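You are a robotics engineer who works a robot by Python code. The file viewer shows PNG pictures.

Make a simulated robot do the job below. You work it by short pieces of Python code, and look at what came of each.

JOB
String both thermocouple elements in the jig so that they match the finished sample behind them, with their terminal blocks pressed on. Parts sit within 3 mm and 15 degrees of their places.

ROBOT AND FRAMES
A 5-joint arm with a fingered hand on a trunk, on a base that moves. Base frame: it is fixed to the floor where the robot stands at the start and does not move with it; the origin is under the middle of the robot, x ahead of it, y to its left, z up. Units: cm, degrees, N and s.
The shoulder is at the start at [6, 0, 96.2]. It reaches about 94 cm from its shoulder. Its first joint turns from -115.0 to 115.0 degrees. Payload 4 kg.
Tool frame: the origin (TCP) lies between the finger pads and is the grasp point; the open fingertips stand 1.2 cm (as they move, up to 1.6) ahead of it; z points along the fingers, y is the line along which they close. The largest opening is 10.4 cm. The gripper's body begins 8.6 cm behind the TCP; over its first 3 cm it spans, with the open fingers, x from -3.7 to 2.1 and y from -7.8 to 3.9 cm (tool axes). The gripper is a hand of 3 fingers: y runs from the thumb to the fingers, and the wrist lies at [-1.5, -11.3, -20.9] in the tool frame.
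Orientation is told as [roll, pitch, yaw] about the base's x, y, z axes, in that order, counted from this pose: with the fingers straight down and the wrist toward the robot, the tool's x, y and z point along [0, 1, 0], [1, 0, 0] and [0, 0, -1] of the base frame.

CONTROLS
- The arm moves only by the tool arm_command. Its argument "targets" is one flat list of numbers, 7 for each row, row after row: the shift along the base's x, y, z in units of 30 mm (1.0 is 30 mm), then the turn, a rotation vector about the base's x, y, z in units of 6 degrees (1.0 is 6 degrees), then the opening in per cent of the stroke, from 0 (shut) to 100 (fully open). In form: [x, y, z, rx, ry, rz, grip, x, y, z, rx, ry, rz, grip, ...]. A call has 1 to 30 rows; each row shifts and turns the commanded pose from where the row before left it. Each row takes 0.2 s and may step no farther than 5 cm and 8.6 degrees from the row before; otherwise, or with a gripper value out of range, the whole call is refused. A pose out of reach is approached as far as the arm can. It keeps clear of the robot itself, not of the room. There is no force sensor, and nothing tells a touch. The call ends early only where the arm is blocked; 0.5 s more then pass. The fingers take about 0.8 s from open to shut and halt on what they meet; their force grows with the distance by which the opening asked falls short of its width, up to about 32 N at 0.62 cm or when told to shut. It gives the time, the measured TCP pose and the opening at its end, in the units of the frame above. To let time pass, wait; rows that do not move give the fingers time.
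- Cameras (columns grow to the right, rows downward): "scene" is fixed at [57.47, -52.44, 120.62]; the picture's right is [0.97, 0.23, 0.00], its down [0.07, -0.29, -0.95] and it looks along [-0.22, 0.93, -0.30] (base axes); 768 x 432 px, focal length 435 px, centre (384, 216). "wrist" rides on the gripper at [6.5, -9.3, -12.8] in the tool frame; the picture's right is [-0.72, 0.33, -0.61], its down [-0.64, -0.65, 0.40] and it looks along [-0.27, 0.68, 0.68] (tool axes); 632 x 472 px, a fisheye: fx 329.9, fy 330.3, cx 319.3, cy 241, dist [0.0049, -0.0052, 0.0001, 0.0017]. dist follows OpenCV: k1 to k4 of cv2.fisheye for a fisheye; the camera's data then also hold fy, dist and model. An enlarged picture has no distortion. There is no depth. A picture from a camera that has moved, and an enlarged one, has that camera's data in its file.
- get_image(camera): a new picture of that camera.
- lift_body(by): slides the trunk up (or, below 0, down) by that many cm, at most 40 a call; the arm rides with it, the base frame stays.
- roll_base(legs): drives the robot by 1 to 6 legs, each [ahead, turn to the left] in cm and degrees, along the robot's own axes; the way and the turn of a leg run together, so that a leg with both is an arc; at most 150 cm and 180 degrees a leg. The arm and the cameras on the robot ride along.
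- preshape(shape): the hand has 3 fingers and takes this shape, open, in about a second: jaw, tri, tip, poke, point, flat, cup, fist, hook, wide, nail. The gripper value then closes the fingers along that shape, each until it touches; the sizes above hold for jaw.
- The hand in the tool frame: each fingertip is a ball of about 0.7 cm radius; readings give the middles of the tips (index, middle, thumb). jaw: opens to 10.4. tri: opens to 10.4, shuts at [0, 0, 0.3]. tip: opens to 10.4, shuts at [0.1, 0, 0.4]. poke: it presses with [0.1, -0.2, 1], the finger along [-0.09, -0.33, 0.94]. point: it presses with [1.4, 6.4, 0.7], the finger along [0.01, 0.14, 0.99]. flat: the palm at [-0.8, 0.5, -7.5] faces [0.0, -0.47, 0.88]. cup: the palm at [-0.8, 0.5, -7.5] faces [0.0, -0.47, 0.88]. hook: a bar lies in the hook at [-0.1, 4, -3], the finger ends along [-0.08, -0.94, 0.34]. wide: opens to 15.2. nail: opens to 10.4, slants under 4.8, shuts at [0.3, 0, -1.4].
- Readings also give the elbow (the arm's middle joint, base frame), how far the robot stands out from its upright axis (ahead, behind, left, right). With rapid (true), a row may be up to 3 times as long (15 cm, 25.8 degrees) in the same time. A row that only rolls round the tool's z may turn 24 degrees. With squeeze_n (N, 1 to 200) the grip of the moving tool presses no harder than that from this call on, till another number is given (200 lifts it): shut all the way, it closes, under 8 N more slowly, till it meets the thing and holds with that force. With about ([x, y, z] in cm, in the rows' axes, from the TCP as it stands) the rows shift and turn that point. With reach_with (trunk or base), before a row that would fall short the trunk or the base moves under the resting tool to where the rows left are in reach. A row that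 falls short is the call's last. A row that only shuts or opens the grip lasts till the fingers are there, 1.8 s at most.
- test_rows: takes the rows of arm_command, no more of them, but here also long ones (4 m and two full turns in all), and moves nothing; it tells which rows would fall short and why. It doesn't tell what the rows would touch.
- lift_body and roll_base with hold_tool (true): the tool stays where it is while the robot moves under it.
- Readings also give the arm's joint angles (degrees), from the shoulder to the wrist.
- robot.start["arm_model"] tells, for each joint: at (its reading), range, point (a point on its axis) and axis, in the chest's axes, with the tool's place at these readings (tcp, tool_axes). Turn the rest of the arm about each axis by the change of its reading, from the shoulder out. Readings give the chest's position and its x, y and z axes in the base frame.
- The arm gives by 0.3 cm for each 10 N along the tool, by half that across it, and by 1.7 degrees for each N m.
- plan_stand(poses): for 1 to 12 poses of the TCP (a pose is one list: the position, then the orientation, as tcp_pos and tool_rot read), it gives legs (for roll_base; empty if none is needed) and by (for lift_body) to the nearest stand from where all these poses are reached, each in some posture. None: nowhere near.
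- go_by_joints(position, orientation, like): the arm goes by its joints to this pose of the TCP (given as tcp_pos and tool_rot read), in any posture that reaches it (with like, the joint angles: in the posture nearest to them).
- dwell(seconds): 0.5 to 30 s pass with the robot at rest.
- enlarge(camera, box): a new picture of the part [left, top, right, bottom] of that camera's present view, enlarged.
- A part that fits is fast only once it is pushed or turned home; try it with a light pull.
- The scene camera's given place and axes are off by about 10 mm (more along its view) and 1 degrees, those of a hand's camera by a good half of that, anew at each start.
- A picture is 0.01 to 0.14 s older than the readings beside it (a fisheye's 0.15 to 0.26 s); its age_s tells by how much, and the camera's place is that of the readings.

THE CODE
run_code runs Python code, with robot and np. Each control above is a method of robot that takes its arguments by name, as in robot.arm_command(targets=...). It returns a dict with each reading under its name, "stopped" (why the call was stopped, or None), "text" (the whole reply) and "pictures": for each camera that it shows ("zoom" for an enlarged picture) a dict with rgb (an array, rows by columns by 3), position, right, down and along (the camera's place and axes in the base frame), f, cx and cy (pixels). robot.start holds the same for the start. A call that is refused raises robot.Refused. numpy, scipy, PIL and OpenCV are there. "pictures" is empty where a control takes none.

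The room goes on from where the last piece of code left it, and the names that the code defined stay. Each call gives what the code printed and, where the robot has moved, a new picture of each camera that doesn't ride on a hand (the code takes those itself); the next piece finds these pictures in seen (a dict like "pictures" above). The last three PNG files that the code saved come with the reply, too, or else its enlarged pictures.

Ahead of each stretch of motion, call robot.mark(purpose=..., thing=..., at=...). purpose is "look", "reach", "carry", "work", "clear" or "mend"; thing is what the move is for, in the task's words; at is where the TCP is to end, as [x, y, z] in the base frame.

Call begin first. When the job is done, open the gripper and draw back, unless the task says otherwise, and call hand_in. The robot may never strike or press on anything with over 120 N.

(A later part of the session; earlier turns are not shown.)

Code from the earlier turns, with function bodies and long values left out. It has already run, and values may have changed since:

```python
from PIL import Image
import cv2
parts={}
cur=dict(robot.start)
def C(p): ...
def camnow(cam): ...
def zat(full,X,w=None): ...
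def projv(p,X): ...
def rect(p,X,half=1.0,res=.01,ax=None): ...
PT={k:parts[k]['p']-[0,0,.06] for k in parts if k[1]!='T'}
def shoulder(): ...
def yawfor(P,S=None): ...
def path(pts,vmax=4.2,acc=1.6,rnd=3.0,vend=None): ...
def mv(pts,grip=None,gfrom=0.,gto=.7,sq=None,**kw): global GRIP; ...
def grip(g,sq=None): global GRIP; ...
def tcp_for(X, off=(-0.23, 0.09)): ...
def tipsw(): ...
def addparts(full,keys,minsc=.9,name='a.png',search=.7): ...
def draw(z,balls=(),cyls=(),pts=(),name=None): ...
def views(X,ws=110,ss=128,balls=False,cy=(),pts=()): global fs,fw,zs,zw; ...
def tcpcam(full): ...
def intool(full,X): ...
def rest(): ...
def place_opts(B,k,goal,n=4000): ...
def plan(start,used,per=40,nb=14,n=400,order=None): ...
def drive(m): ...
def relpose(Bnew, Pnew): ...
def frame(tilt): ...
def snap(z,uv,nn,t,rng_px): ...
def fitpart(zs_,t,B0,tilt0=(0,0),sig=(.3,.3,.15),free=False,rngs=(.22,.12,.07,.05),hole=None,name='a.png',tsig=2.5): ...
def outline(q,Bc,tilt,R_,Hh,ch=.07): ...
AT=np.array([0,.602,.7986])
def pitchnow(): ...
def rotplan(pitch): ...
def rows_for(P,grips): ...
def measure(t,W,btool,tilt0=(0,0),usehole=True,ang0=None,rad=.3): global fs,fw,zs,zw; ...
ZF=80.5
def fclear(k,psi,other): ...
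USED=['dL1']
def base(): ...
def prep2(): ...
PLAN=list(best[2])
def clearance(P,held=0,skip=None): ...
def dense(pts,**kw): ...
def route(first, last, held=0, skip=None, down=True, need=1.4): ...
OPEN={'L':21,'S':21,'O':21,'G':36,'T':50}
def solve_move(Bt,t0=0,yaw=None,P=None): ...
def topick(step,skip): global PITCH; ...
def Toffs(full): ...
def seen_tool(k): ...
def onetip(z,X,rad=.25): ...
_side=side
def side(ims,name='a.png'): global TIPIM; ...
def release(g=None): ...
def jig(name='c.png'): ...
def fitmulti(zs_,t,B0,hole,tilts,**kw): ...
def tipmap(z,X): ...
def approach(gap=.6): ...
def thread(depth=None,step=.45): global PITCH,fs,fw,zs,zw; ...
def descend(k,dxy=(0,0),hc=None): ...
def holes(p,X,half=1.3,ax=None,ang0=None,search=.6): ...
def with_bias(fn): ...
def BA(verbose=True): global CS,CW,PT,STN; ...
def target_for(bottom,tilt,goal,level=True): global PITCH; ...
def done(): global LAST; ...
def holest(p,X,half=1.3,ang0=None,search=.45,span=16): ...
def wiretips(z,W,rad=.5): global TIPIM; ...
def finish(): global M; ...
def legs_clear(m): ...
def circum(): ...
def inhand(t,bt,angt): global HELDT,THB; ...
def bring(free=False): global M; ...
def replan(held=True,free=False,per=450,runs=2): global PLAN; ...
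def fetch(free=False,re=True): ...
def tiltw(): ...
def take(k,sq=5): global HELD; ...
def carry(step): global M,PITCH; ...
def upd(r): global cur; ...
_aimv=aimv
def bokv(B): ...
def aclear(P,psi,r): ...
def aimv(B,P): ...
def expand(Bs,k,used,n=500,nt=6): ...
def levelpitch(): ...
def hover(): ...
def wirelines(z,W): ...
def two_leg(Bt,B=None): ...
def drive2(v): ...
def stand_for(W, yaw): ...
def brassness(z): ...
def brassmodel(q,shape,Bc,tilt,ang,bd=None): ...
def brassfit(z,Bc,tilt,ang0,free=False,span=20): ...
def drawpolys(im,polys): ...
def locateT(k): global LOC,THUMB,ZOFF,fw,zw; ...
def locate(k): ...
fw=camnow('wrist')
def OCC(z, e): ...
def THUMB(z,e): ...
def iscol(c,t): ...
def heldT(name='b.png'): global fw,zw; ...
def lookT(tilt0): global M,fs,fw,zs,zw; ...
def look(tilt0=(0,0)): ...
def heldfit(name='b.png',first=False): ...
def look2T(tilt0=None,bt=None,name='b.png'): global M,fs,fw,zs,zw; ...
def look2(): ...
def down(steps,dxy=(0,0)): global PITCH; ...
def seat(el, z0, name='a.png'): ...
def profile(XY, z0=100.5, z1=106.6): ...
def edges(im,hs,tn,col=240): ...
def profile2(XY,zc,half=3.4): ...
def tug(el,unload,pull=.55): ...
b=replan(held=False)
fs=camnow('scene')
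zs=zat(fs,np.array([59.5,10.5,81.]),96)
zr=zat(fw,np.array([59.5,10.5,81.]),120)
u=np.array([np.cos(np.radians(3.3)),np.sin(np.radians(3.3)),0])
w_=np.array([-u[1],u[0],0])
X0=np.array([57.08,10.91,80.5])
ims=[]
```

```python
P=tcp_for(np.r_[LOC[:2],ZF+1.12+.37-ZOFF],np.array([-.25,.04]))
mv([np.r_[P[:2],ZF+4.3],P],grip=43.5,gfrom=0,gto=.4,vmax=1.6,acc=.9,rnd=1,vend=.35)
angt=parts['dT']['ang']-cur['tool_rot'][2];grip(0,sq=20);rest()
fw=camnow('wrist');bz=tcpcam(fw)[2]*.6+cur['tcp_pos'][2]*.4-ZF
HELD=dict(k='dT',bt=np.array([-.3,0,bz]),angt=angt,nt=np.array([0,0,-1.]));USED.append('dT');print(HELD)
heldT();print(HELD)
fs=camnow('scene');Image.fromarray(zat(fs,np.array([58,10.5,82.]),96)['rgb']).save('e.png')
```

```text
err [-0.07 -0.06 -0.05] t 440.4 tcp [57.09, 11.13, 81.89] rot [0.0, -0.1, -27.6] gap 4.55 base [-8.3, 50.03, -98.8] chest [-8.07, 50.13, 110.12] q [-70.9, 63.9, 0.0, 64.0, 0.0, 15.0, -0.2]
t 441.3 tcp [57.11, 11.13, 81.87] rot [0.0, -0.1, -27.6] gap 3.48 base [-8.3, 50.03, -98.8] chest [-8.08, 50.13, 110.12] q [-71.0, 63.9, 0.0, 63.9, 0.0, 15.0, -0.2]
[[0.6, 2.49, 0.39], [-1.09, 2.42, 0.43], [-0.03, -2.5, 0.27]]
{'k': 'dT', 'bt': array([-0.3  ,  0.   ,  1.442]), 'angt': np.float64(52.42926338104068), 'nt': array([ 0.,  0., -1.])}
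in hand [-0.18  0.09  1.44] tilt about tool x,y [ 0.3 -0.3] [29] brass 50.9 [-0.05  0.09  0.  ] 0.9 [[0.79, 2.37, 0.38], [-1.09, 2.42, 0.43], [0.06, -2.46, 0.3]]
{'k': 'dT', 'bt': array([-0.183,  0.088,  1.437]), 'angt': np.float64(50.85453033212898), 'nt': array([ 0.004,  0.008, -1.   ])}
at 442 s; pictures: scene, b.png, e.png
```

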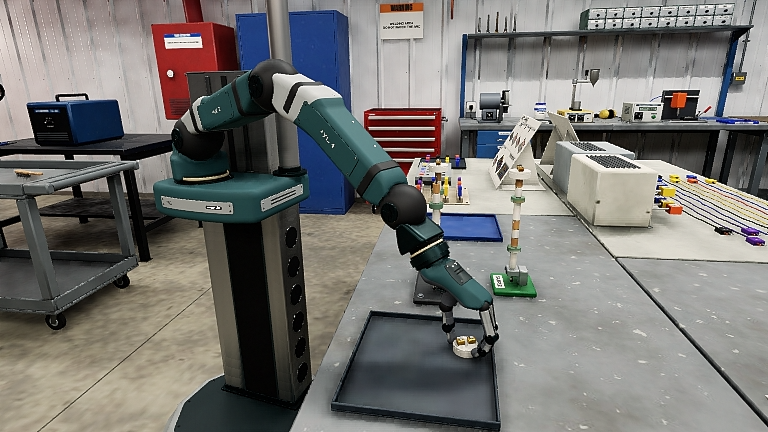

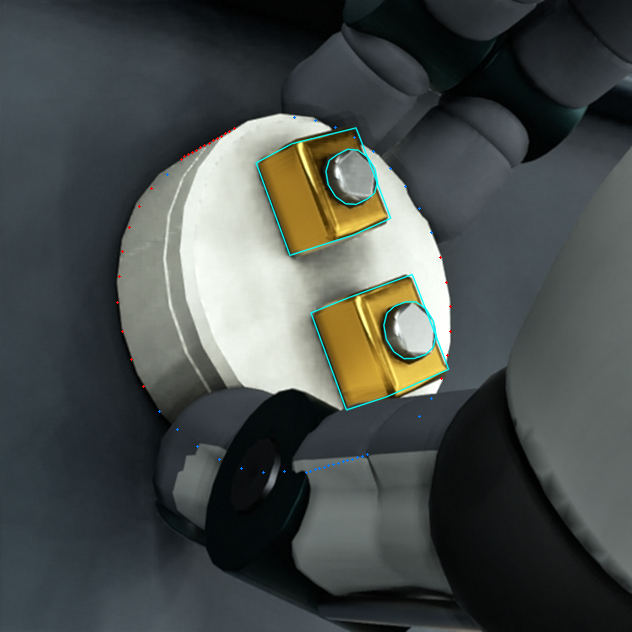

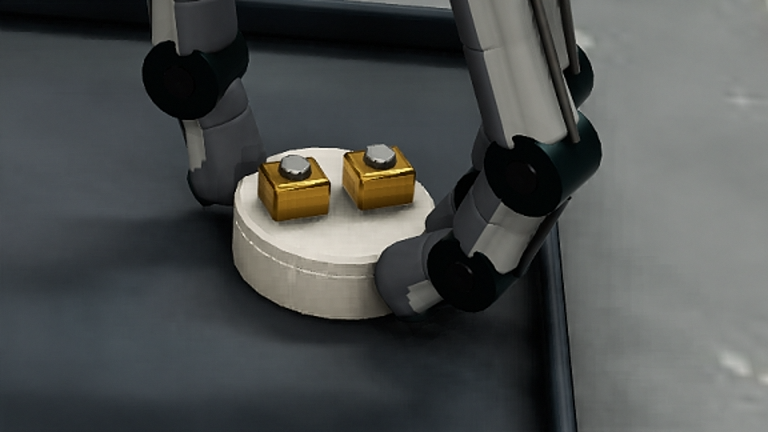

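```python
HELD['angt']=52.8
b=replan(runs=2);print(b[0])
for s in PLAN: print(s[0],np.round(s[1]),np.round(s[2]),round(s[3]),np.round(s[4]),np.round(s[5],1),round(s[6],1))
_route=route
def route(first,last,held=0,skip=None,down=True,need=1.4): return _route(first,last,held,skip,down,max(need,2.0) if held else need)
M=carry(PLAN[0])
```

```text
same order 108
108.2129658918842
dT [0. 0. 0.] [ -8.  50. -99.] 0 [ 0. 57. 41.] [  3.   -4.3 -57.6] 40.5
goal 40.5 r 58.9 q1 -106.0 pitch 0.0 [ 0.  56.8 41.2] [36.8 31.3]
err [ 0.02  0.1  -0.02] t 445.6 tcp [49.65, 44.79, 111.01] rot [0.1, -0.2, -0.9] gap 3.29 base [-8.3, 50.03, -98.8] chest [-8.08, 50.14, 110.12] q [-97.9, 15.9, 0.0, 96.1, 0.0, 30.8, 0.0]
drive [[56.8, 41.2]] off [-0.6  0.  -1.4]
t 449.4 tcp [50.67, 28.39, 111.1] rot [0.1, -0.1, 39.2] gap 3.3 base [2.47, -4.31, -59.0] chest [3.88, -3.95, 110.15] q [-97.9, 13.7, 0.0, 98.2, 0.0, 30.4, 0.0]
err [-0.18  0.09 -0.06] t 451.1 tcp [49.89, 29.97, 110.4] rot [0.2, 0.0, 40.6] gap 3.3 base [2.47, -4.31, -59.0] chest [3.87, -3.96, 110.15] q [-99.5, 14.8, 0.0, 98.0, 0.0, 29.7, 0.2]
tips -0.03 0.03 -23 13 | outline [0.   0.03] 18.1  yaw err -4.2 brass off [0.08 0.01] tilt [-1.  1.] [28, 47] tool [-0.19 -0.02  1.48] | tips sc 99 shift [ 0.   -0.03 -0.  ] | wire-bottom [ 0.3   0.18 -4.12] | disc [-0.06  0.04 -5.95] [51]
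at 452 s; pictures: scene, a.png, b.png
```

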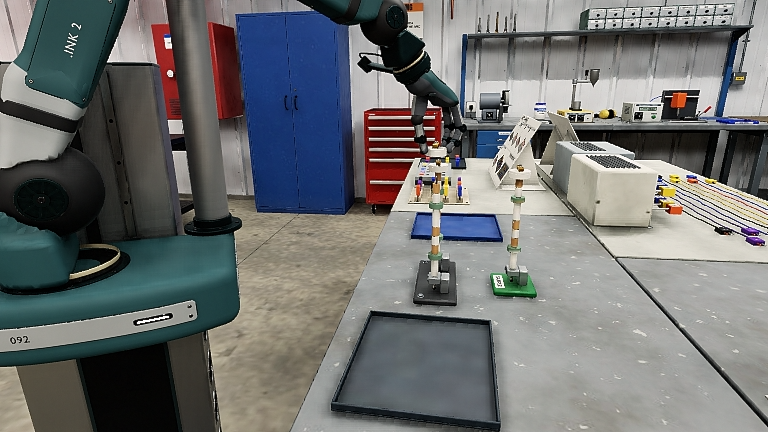

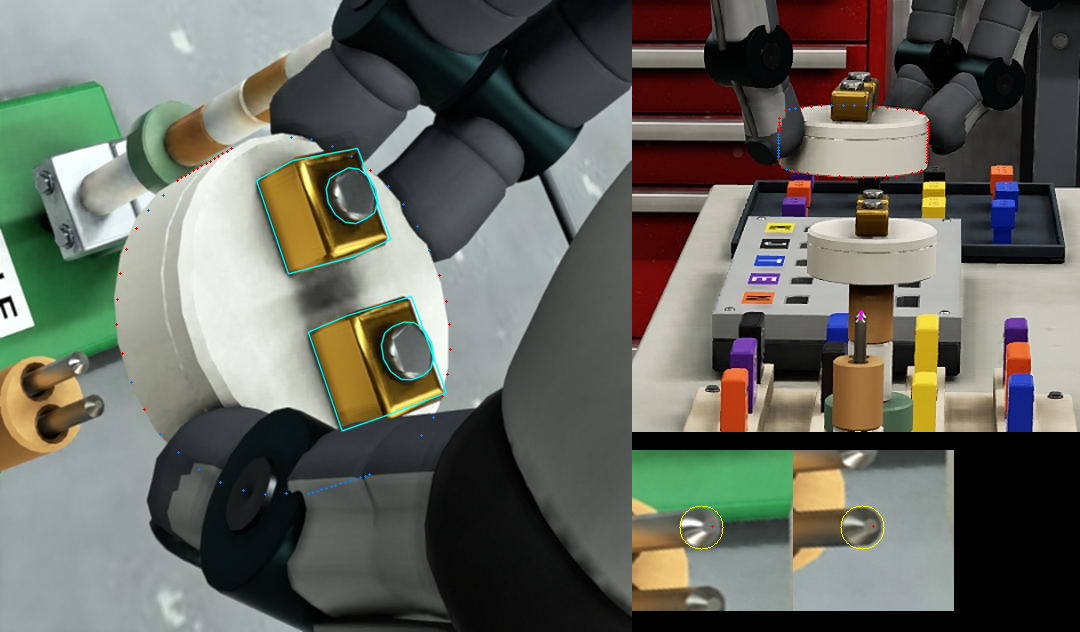

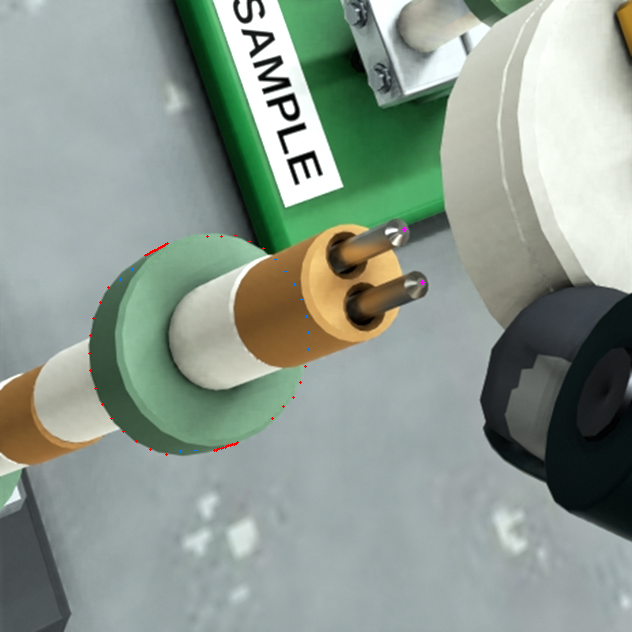

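```python
fs=camnow('scene');Bc=M['B'];z1=zat(fs,Bc+[0,0,1.6],48);BB=np.array([49.49,40.78,103.87]);z2=zat(fs,BB+[0,0,1.6],48)
v1,s1,p1=brassfit(z1,Bc,M['tilt'],89,span=8);v2,s2,p2=brassfit(z2,BB,(0,0),93,span=8);print(v1.round(2),s1,v2.round(2),s2)
_side([drawpolys(z1['rgb'].copy(),p1),drawpolys(z2['rgb'].copy(),p2)],'e.png')
print(AT,cur['joint angles'])
for n,z,B_ in (('A',z1,Bc),('B',z2,BB)):
    im,g=rect(z,B_+[0,0,2.33],1.6,.005);Image.fromarray(im).save('r%s.png'%n)
_side([np.array(Image.open('rA.png')),np.array(Image.open('rB.png'))],'d.png')
```

```text
[83.02 -0.01  0.65] 0.7457490733766944 [94.93 -0.04  0.27] 0.7629474158657088
[0.    0.602 0.799] [-99.5, 14.8, 0.0, 97.9, 0.0, 29.7, 0.2]
at 452 s; pictures: rA.png, rB.png, d.png
```

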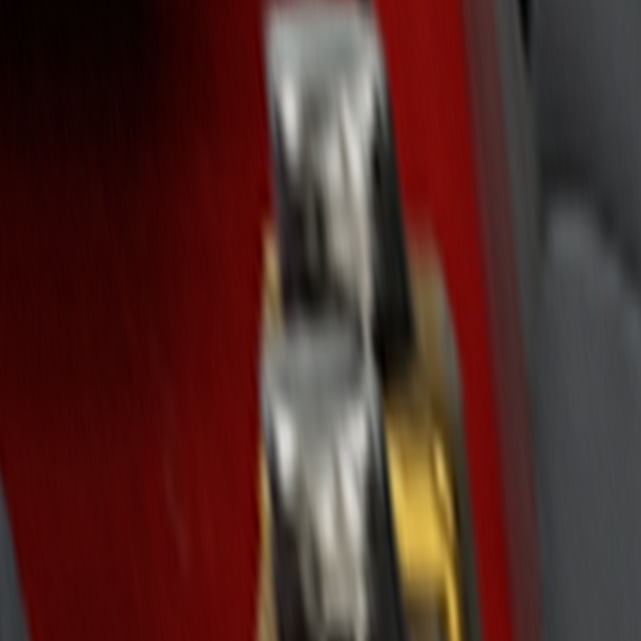

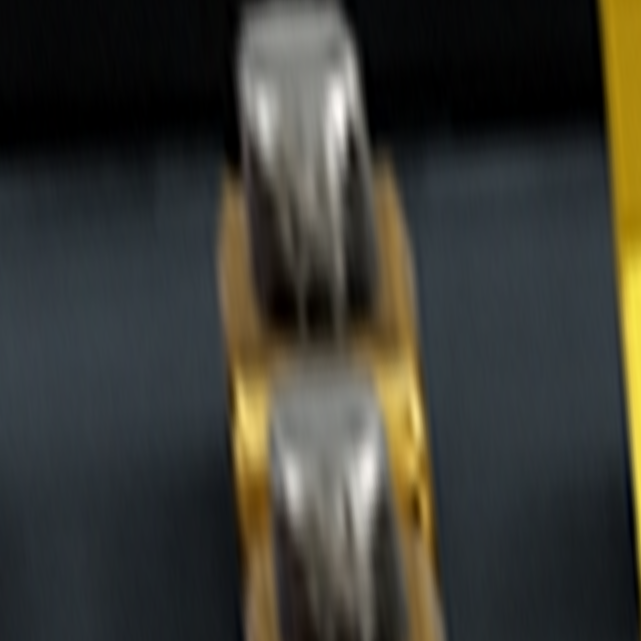

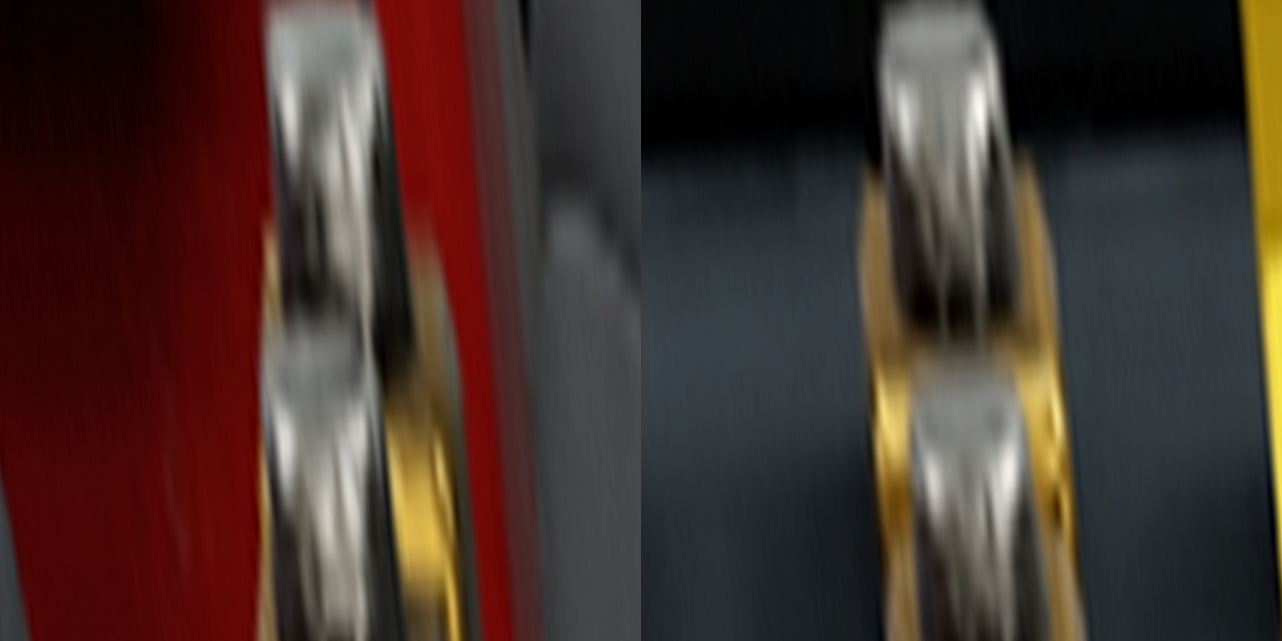

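```python
M=approach(gap=.55)
```

```text
err [-0.22 -0.21  0.05] t 453.0 tcp [49.94, 29.92, 106.9] rot [0.0, -1.4, 40.7] gap 3.3 base [2.47, -4.31, -59.0] chest [3.87, -3.96, 110.15] q [-99.4, 16.4, 0.0, 102.2, 0.0, 22.3, -0.1]
shift [-0.1  -0.08 -0.  ] res [0.02 0.01] tilt [-0.1 -0.1] [-0.2 -0.6] [51] [27] [43] tool [-0.25 -0.02  1.47] was [-0.19 -0.02  1.48] yaw err -4.0 brass [0.12 0.01] | wire-bottom [ 0.09  0.06 -0.6 ]
at 454 s; pictures: scene, b.png
```

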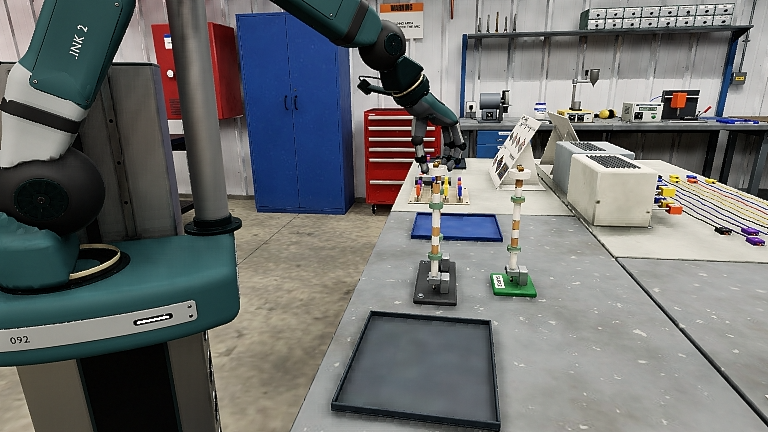

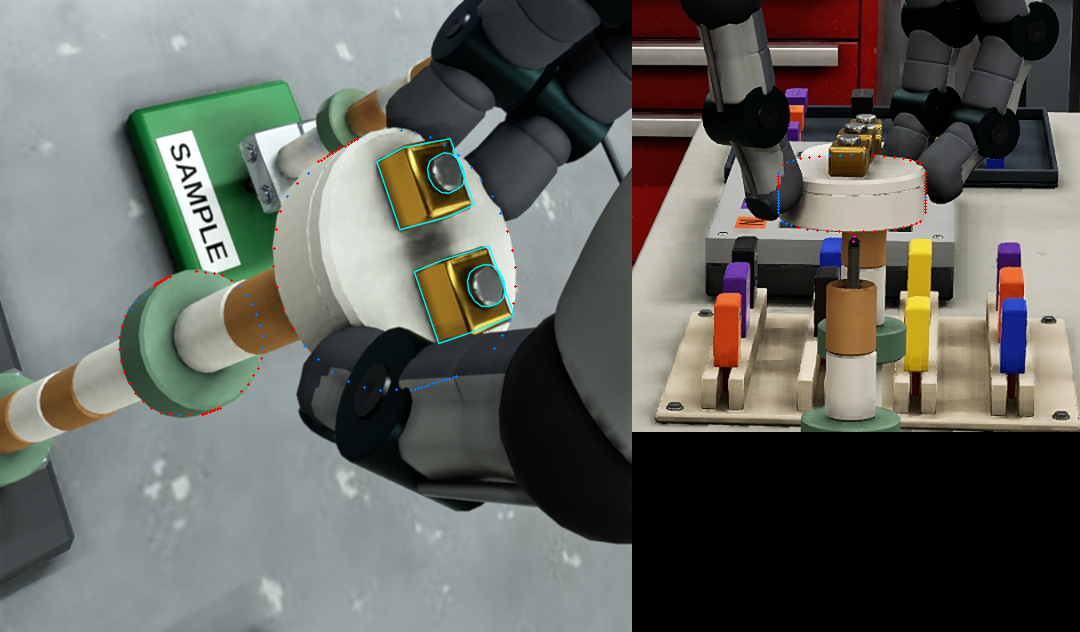

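```python
d=M['W']-M['B'];down([.28,.25,.25,.25,.25],d[:2]*.9);xs=seat('d',104.2)
```

```text
moved [ 0.22  0.17 -1.33] asked -1.28 t 455.5 tcp [50.16, 30.08, 105.61] rot [0.2, -1.5, 40.8] gap 3.3 base [2.47, -4.31, -59.0] chest [3.86, -3.97, 110.15] q [-99.4, 17.5, 0.0, 102.9, 0.0, 20.5, 0.0]
block bottom [ 50.18  29.79 104.21] below tips 0.68 tilt [ 0.2 -0.4] [42] | tcp above bottom 1.38 [[0.61, 2.38, 0.33], [-0.95, 2.23, 0.42], [0.06, -2.46, 0.3]]
at 456 s; pictures: scene, a.png
```

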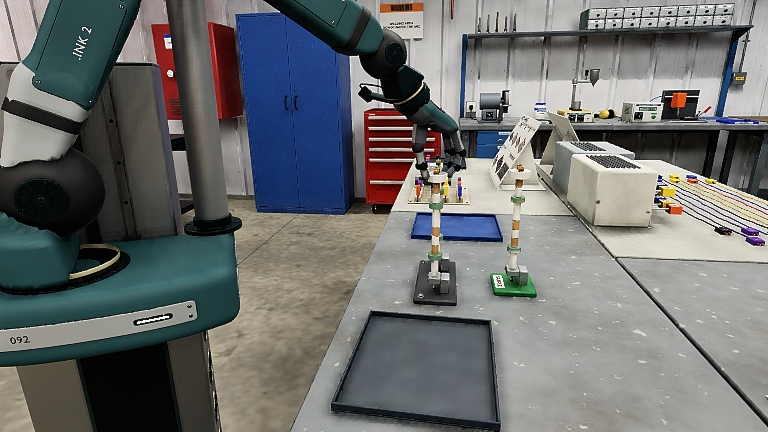

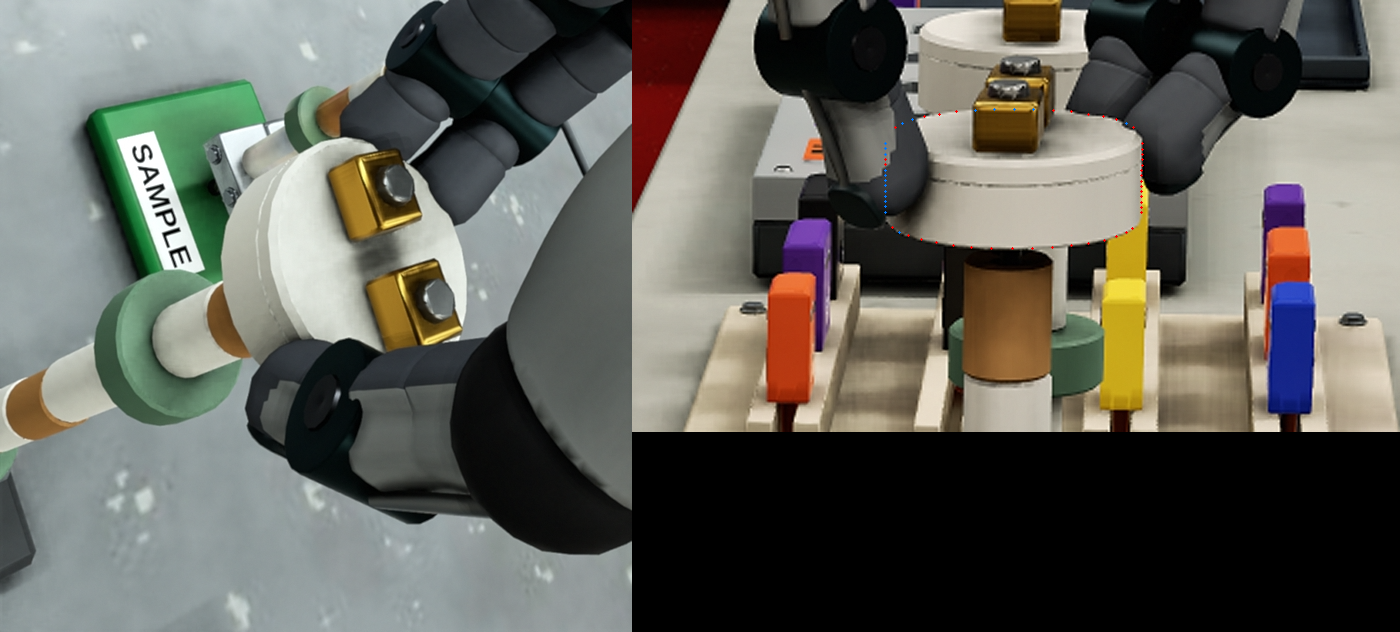

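```python
robot.mark(purpose='work',thing='terminal block',at=[50.15,30.05,105.1])
down([.25,.3,.3,.25,.25,.2]);xs=seat('d',103.85)
iA,hs,tA=profile(PT['tipA'][:2]);print('A',edges(iA,hs,tA,240))
```

```text
moved [-0.1  -0.12 -0.51] asked -1.55 t 457.4 tcp [50.06, 29.96, 105.1] rot [0.0, -1.9, 40.9] gap 3.37 base [2.47, -4.31, -59.0] chest [3.65, -4.19, 110.22] q [-99.4, 18.1, 0.0, 103.5, 0.0, 19.0, -0.1]
block bottom [ 50.16  29.79 103.87] below tips 1.02 tilt [-0.4 -0.1] [41] | tcp above bottom 1.19 [[0.63, 2.29, 0.32], [-1.0, 2.29, 0.27], [-0.08, -2.38, 0.18]]
A [(106.58, 35), (106.49, 21), (106.43, 8), (106.33, 25), (106.25, 18), (106.18, 21), (106.04, 33), (105.97, 26), (105.89, 21), (105.78, 48), (105.72, 19), (105.64, 35), (105.02, 5), (104.97, 42), (104.87, 34), (104.74, 11), (104.47, 41), (104.41, 42), (103.51, 6), (103.44, 60), (103.09, 10), (101.63, 35), (101.58, 46), (101.49, 10)]
at 457 s; pictures: scene, a.png
```

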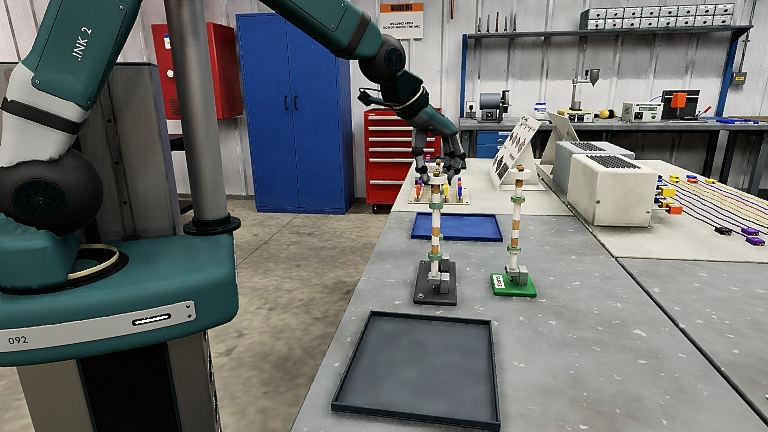

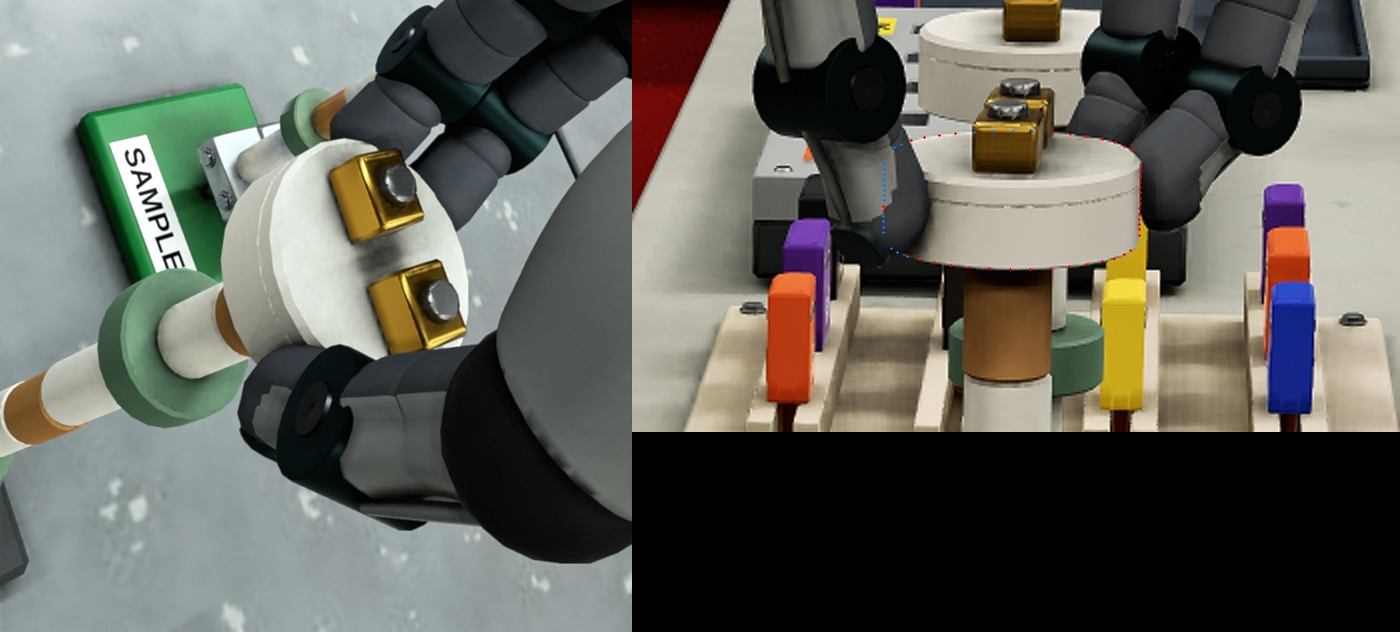

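```python
xs=tug('d',1.1,.6)
```

```text
unloaded [-0.05  0.08  0.08]
pulled [-0.05  0.01  0.87] t 459.6 tcp [50.01, 29.97, 105.97] rot [-0.1, -1.6, 40.8] gap 3.2 base [2.47, -4.31, -59.0] chest [3.81, -4.0, 110.11] q [-99.4, 17.3, 0.0, 102.8, 0.0, 20.8, -0.1]
block bottom [ 50.17  29.79 103.87] below tips 1.02 tilt [-0.6  0.1] [47] | tcp above bottom 2.18 [[0.56, 2.32, 0.38], [-1.12, 2.33, 0.32], [0.0, -2.26, 0.34]]
at 460 s; pictures: scene, a.png
```

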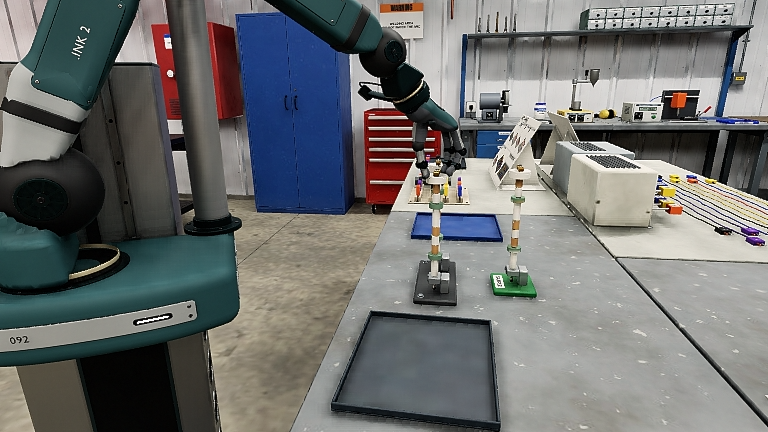

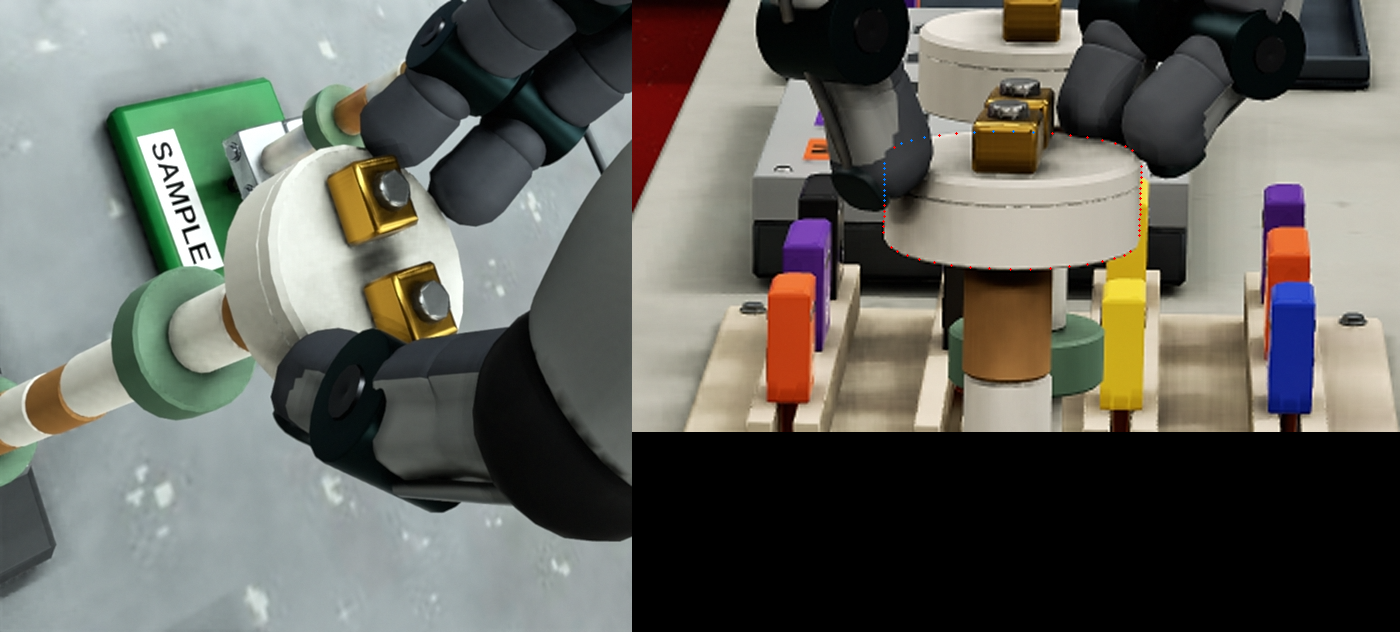

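```python
T=np.array(cur['tcp_pos']);u=np.array([np.cos(np.radians(40.8)),np.sin(np.radians(40.8)),0]);Pend=np.r_[(T-14*u)[:2],115.]
robot.mark(purpose='clear',thing='terminal block',at=[float(a) for a in Pend])
grip(62);PITCH=0.
mv([np.r_[T[:2],113.],Pend],grip=100,gfrom=.35,gto=1,rnd=3.5);rest()
fw=camnow('wrist');fs=camnow('scene')
zw=zat(fw,np.array([52,35,95.]),260);zs=zat(fs,np.array([57.5,33,95.]),270)
_side([zw['rgb'],zs['rgb']],'a.png');Image.fromarray(fw['rgb']).save('b.png')
```

```text
t 460.9 tcp [50.03, 30.04, 105.8] rot [0.0, -1.5, 40.8] gap 6.54 base [2.47, -4.31, -59.0] chest [3.84, -3.99, 110.1] q [-99.4, 17.3, 0.0, 102.9, 0.0, 20.7, -0.1]
[[0.55, 4.05, 0.4], [-1.11, 3.88, 0.37], [-0.05, -4.05, 0.32]]
err [ 0.08 -0.06 -0.22] t 463.1 tcp [39.49, 20.76, 114.78] rot [0.1, -0.2, 40.6] gap 9.84 base [2.47, -4.31, -59.0] chest [3.83, -3.99, 110.1] q [-99.3, -9.7, 0.0, 119.1, 0.0, 32.9, 0.0]
at 464 s; pictures: scene, a.png, b.png
```

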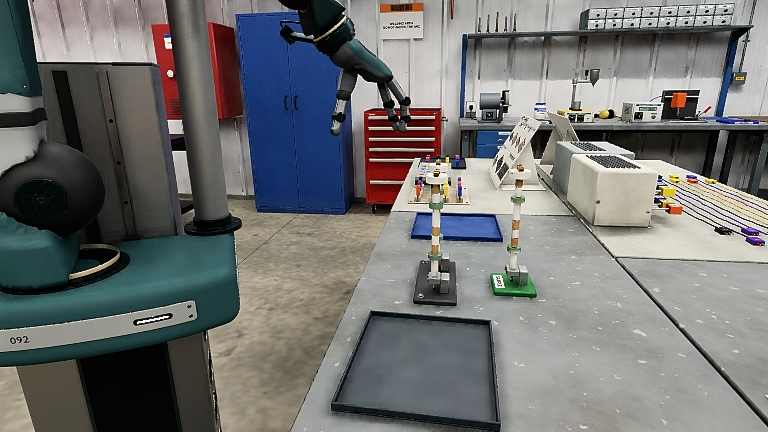

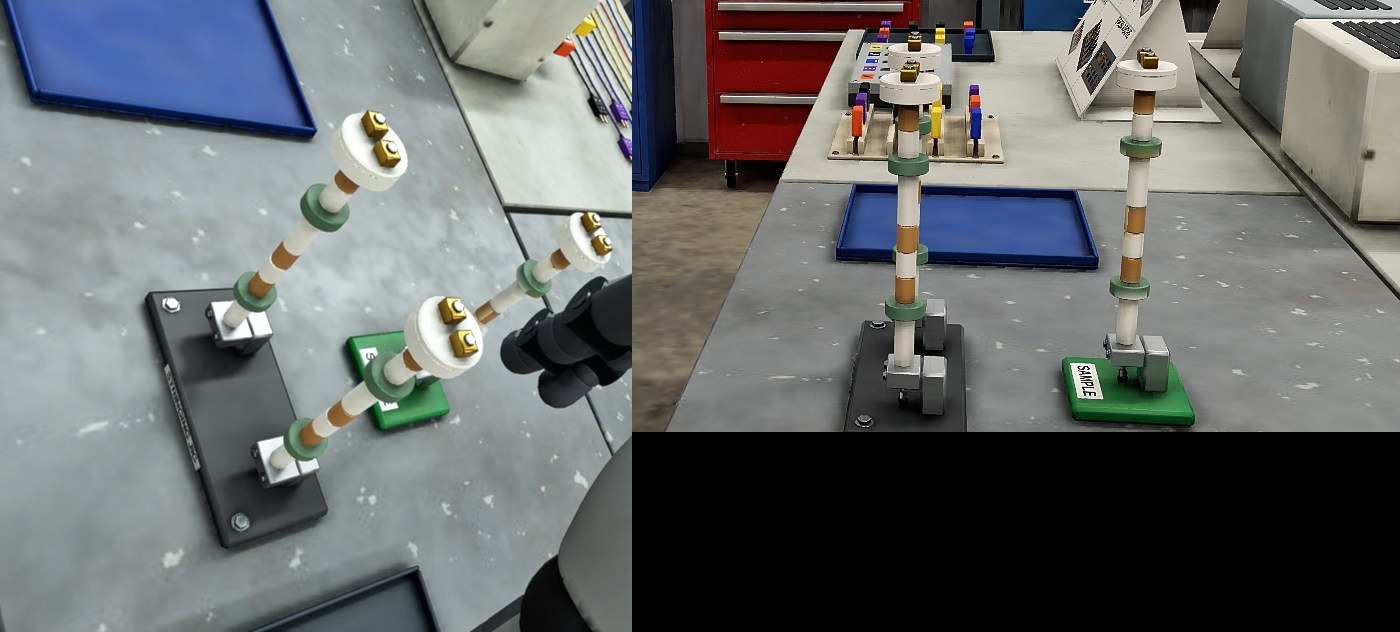

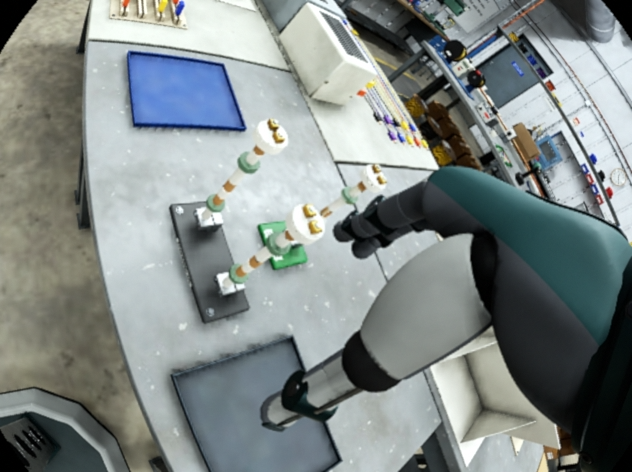

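```python
fs=camnow('scene');iS,hs,tS=profile(np.array([65.78,36.25]),z1=106.8);iA,_,tA=profile(PT['tipA'][:2],z1=106.8);iB,_,tB=profile(PT['tipB'][:2],z1=106.8)
for n,im,tn in (('S',iS,tS),('A',iA,tA)):
    e=[h for h,g in edges(im,hs,tn) if 103.2<h<103.7 and g>30];print(n,'block bottom',[round(h+1.95*tn,2) for h in e])
print('B screw tops',[e for e in edges(iB,hs,tB) if e[0]>105.6 and e[1]>15]);print('S screw tops',[e for e in edges(iS,hs,tS) if e[0]>105.6 and e[1]>15])
_side([iS,iA,iB],'a.png')
zB=zat(fw,np.r_[PT['tipB'][:2],97.],130);Image.fromarray(zB['rgb']).save('b.png')
```

```text
S block bottom [np.float64(103.89)]
A block bottom [np.float64(103.89)]
B screw tops [(106.48, 58), (106.31, 17), (106.24, 29), (106.17, 38), (106.0, 18), (105.91, 23), (105.84, 45), (105.68, 28)]
S screw tops [(106.47, 16), (106.41, 21), (106.34, 27), (106.25, 19), (106.17, 31), (106.01, 26), (105.82, 49), (105.77, 42), (105.67, 32)]
at 464 s; pictures: a.png, b.png
```

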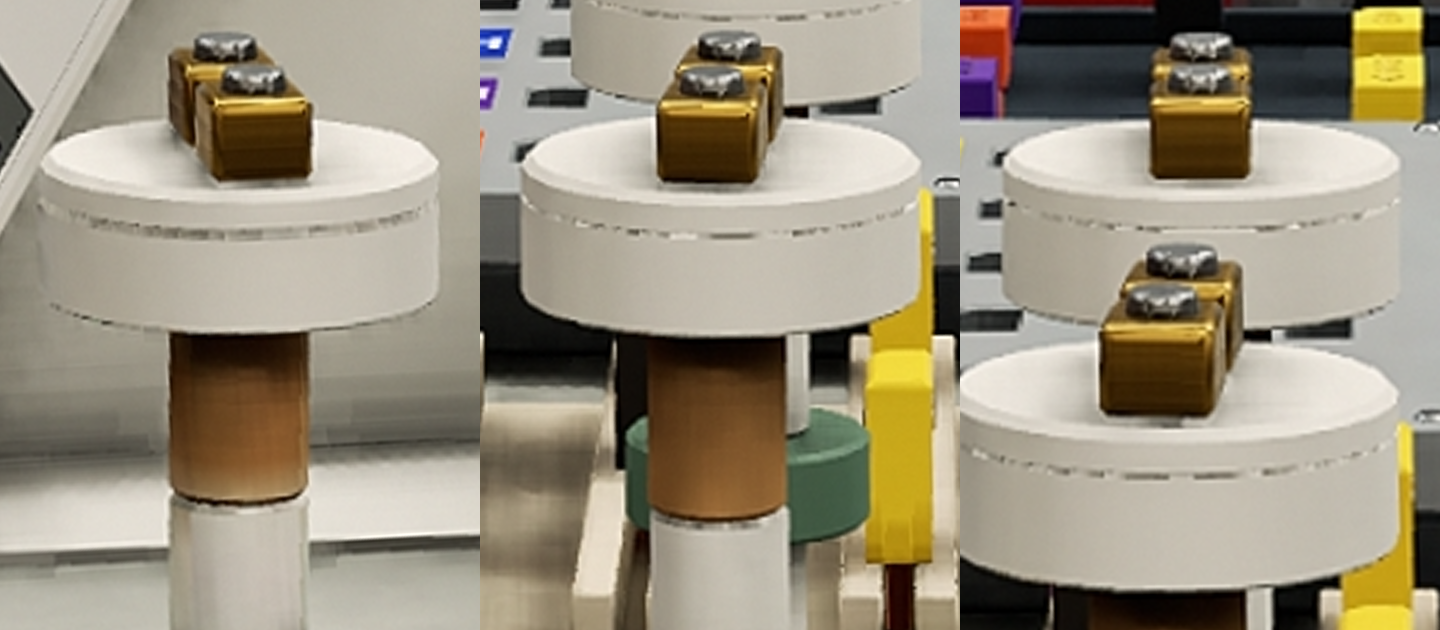

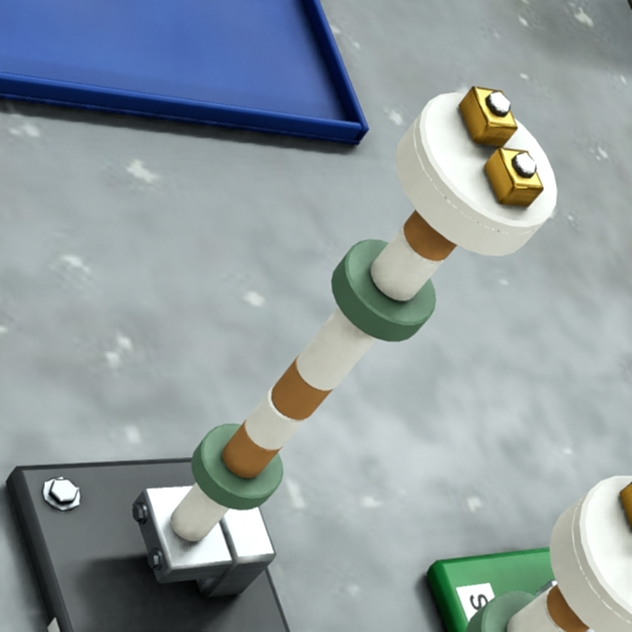

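Request:
hand_in()

```text
Handed in.
```

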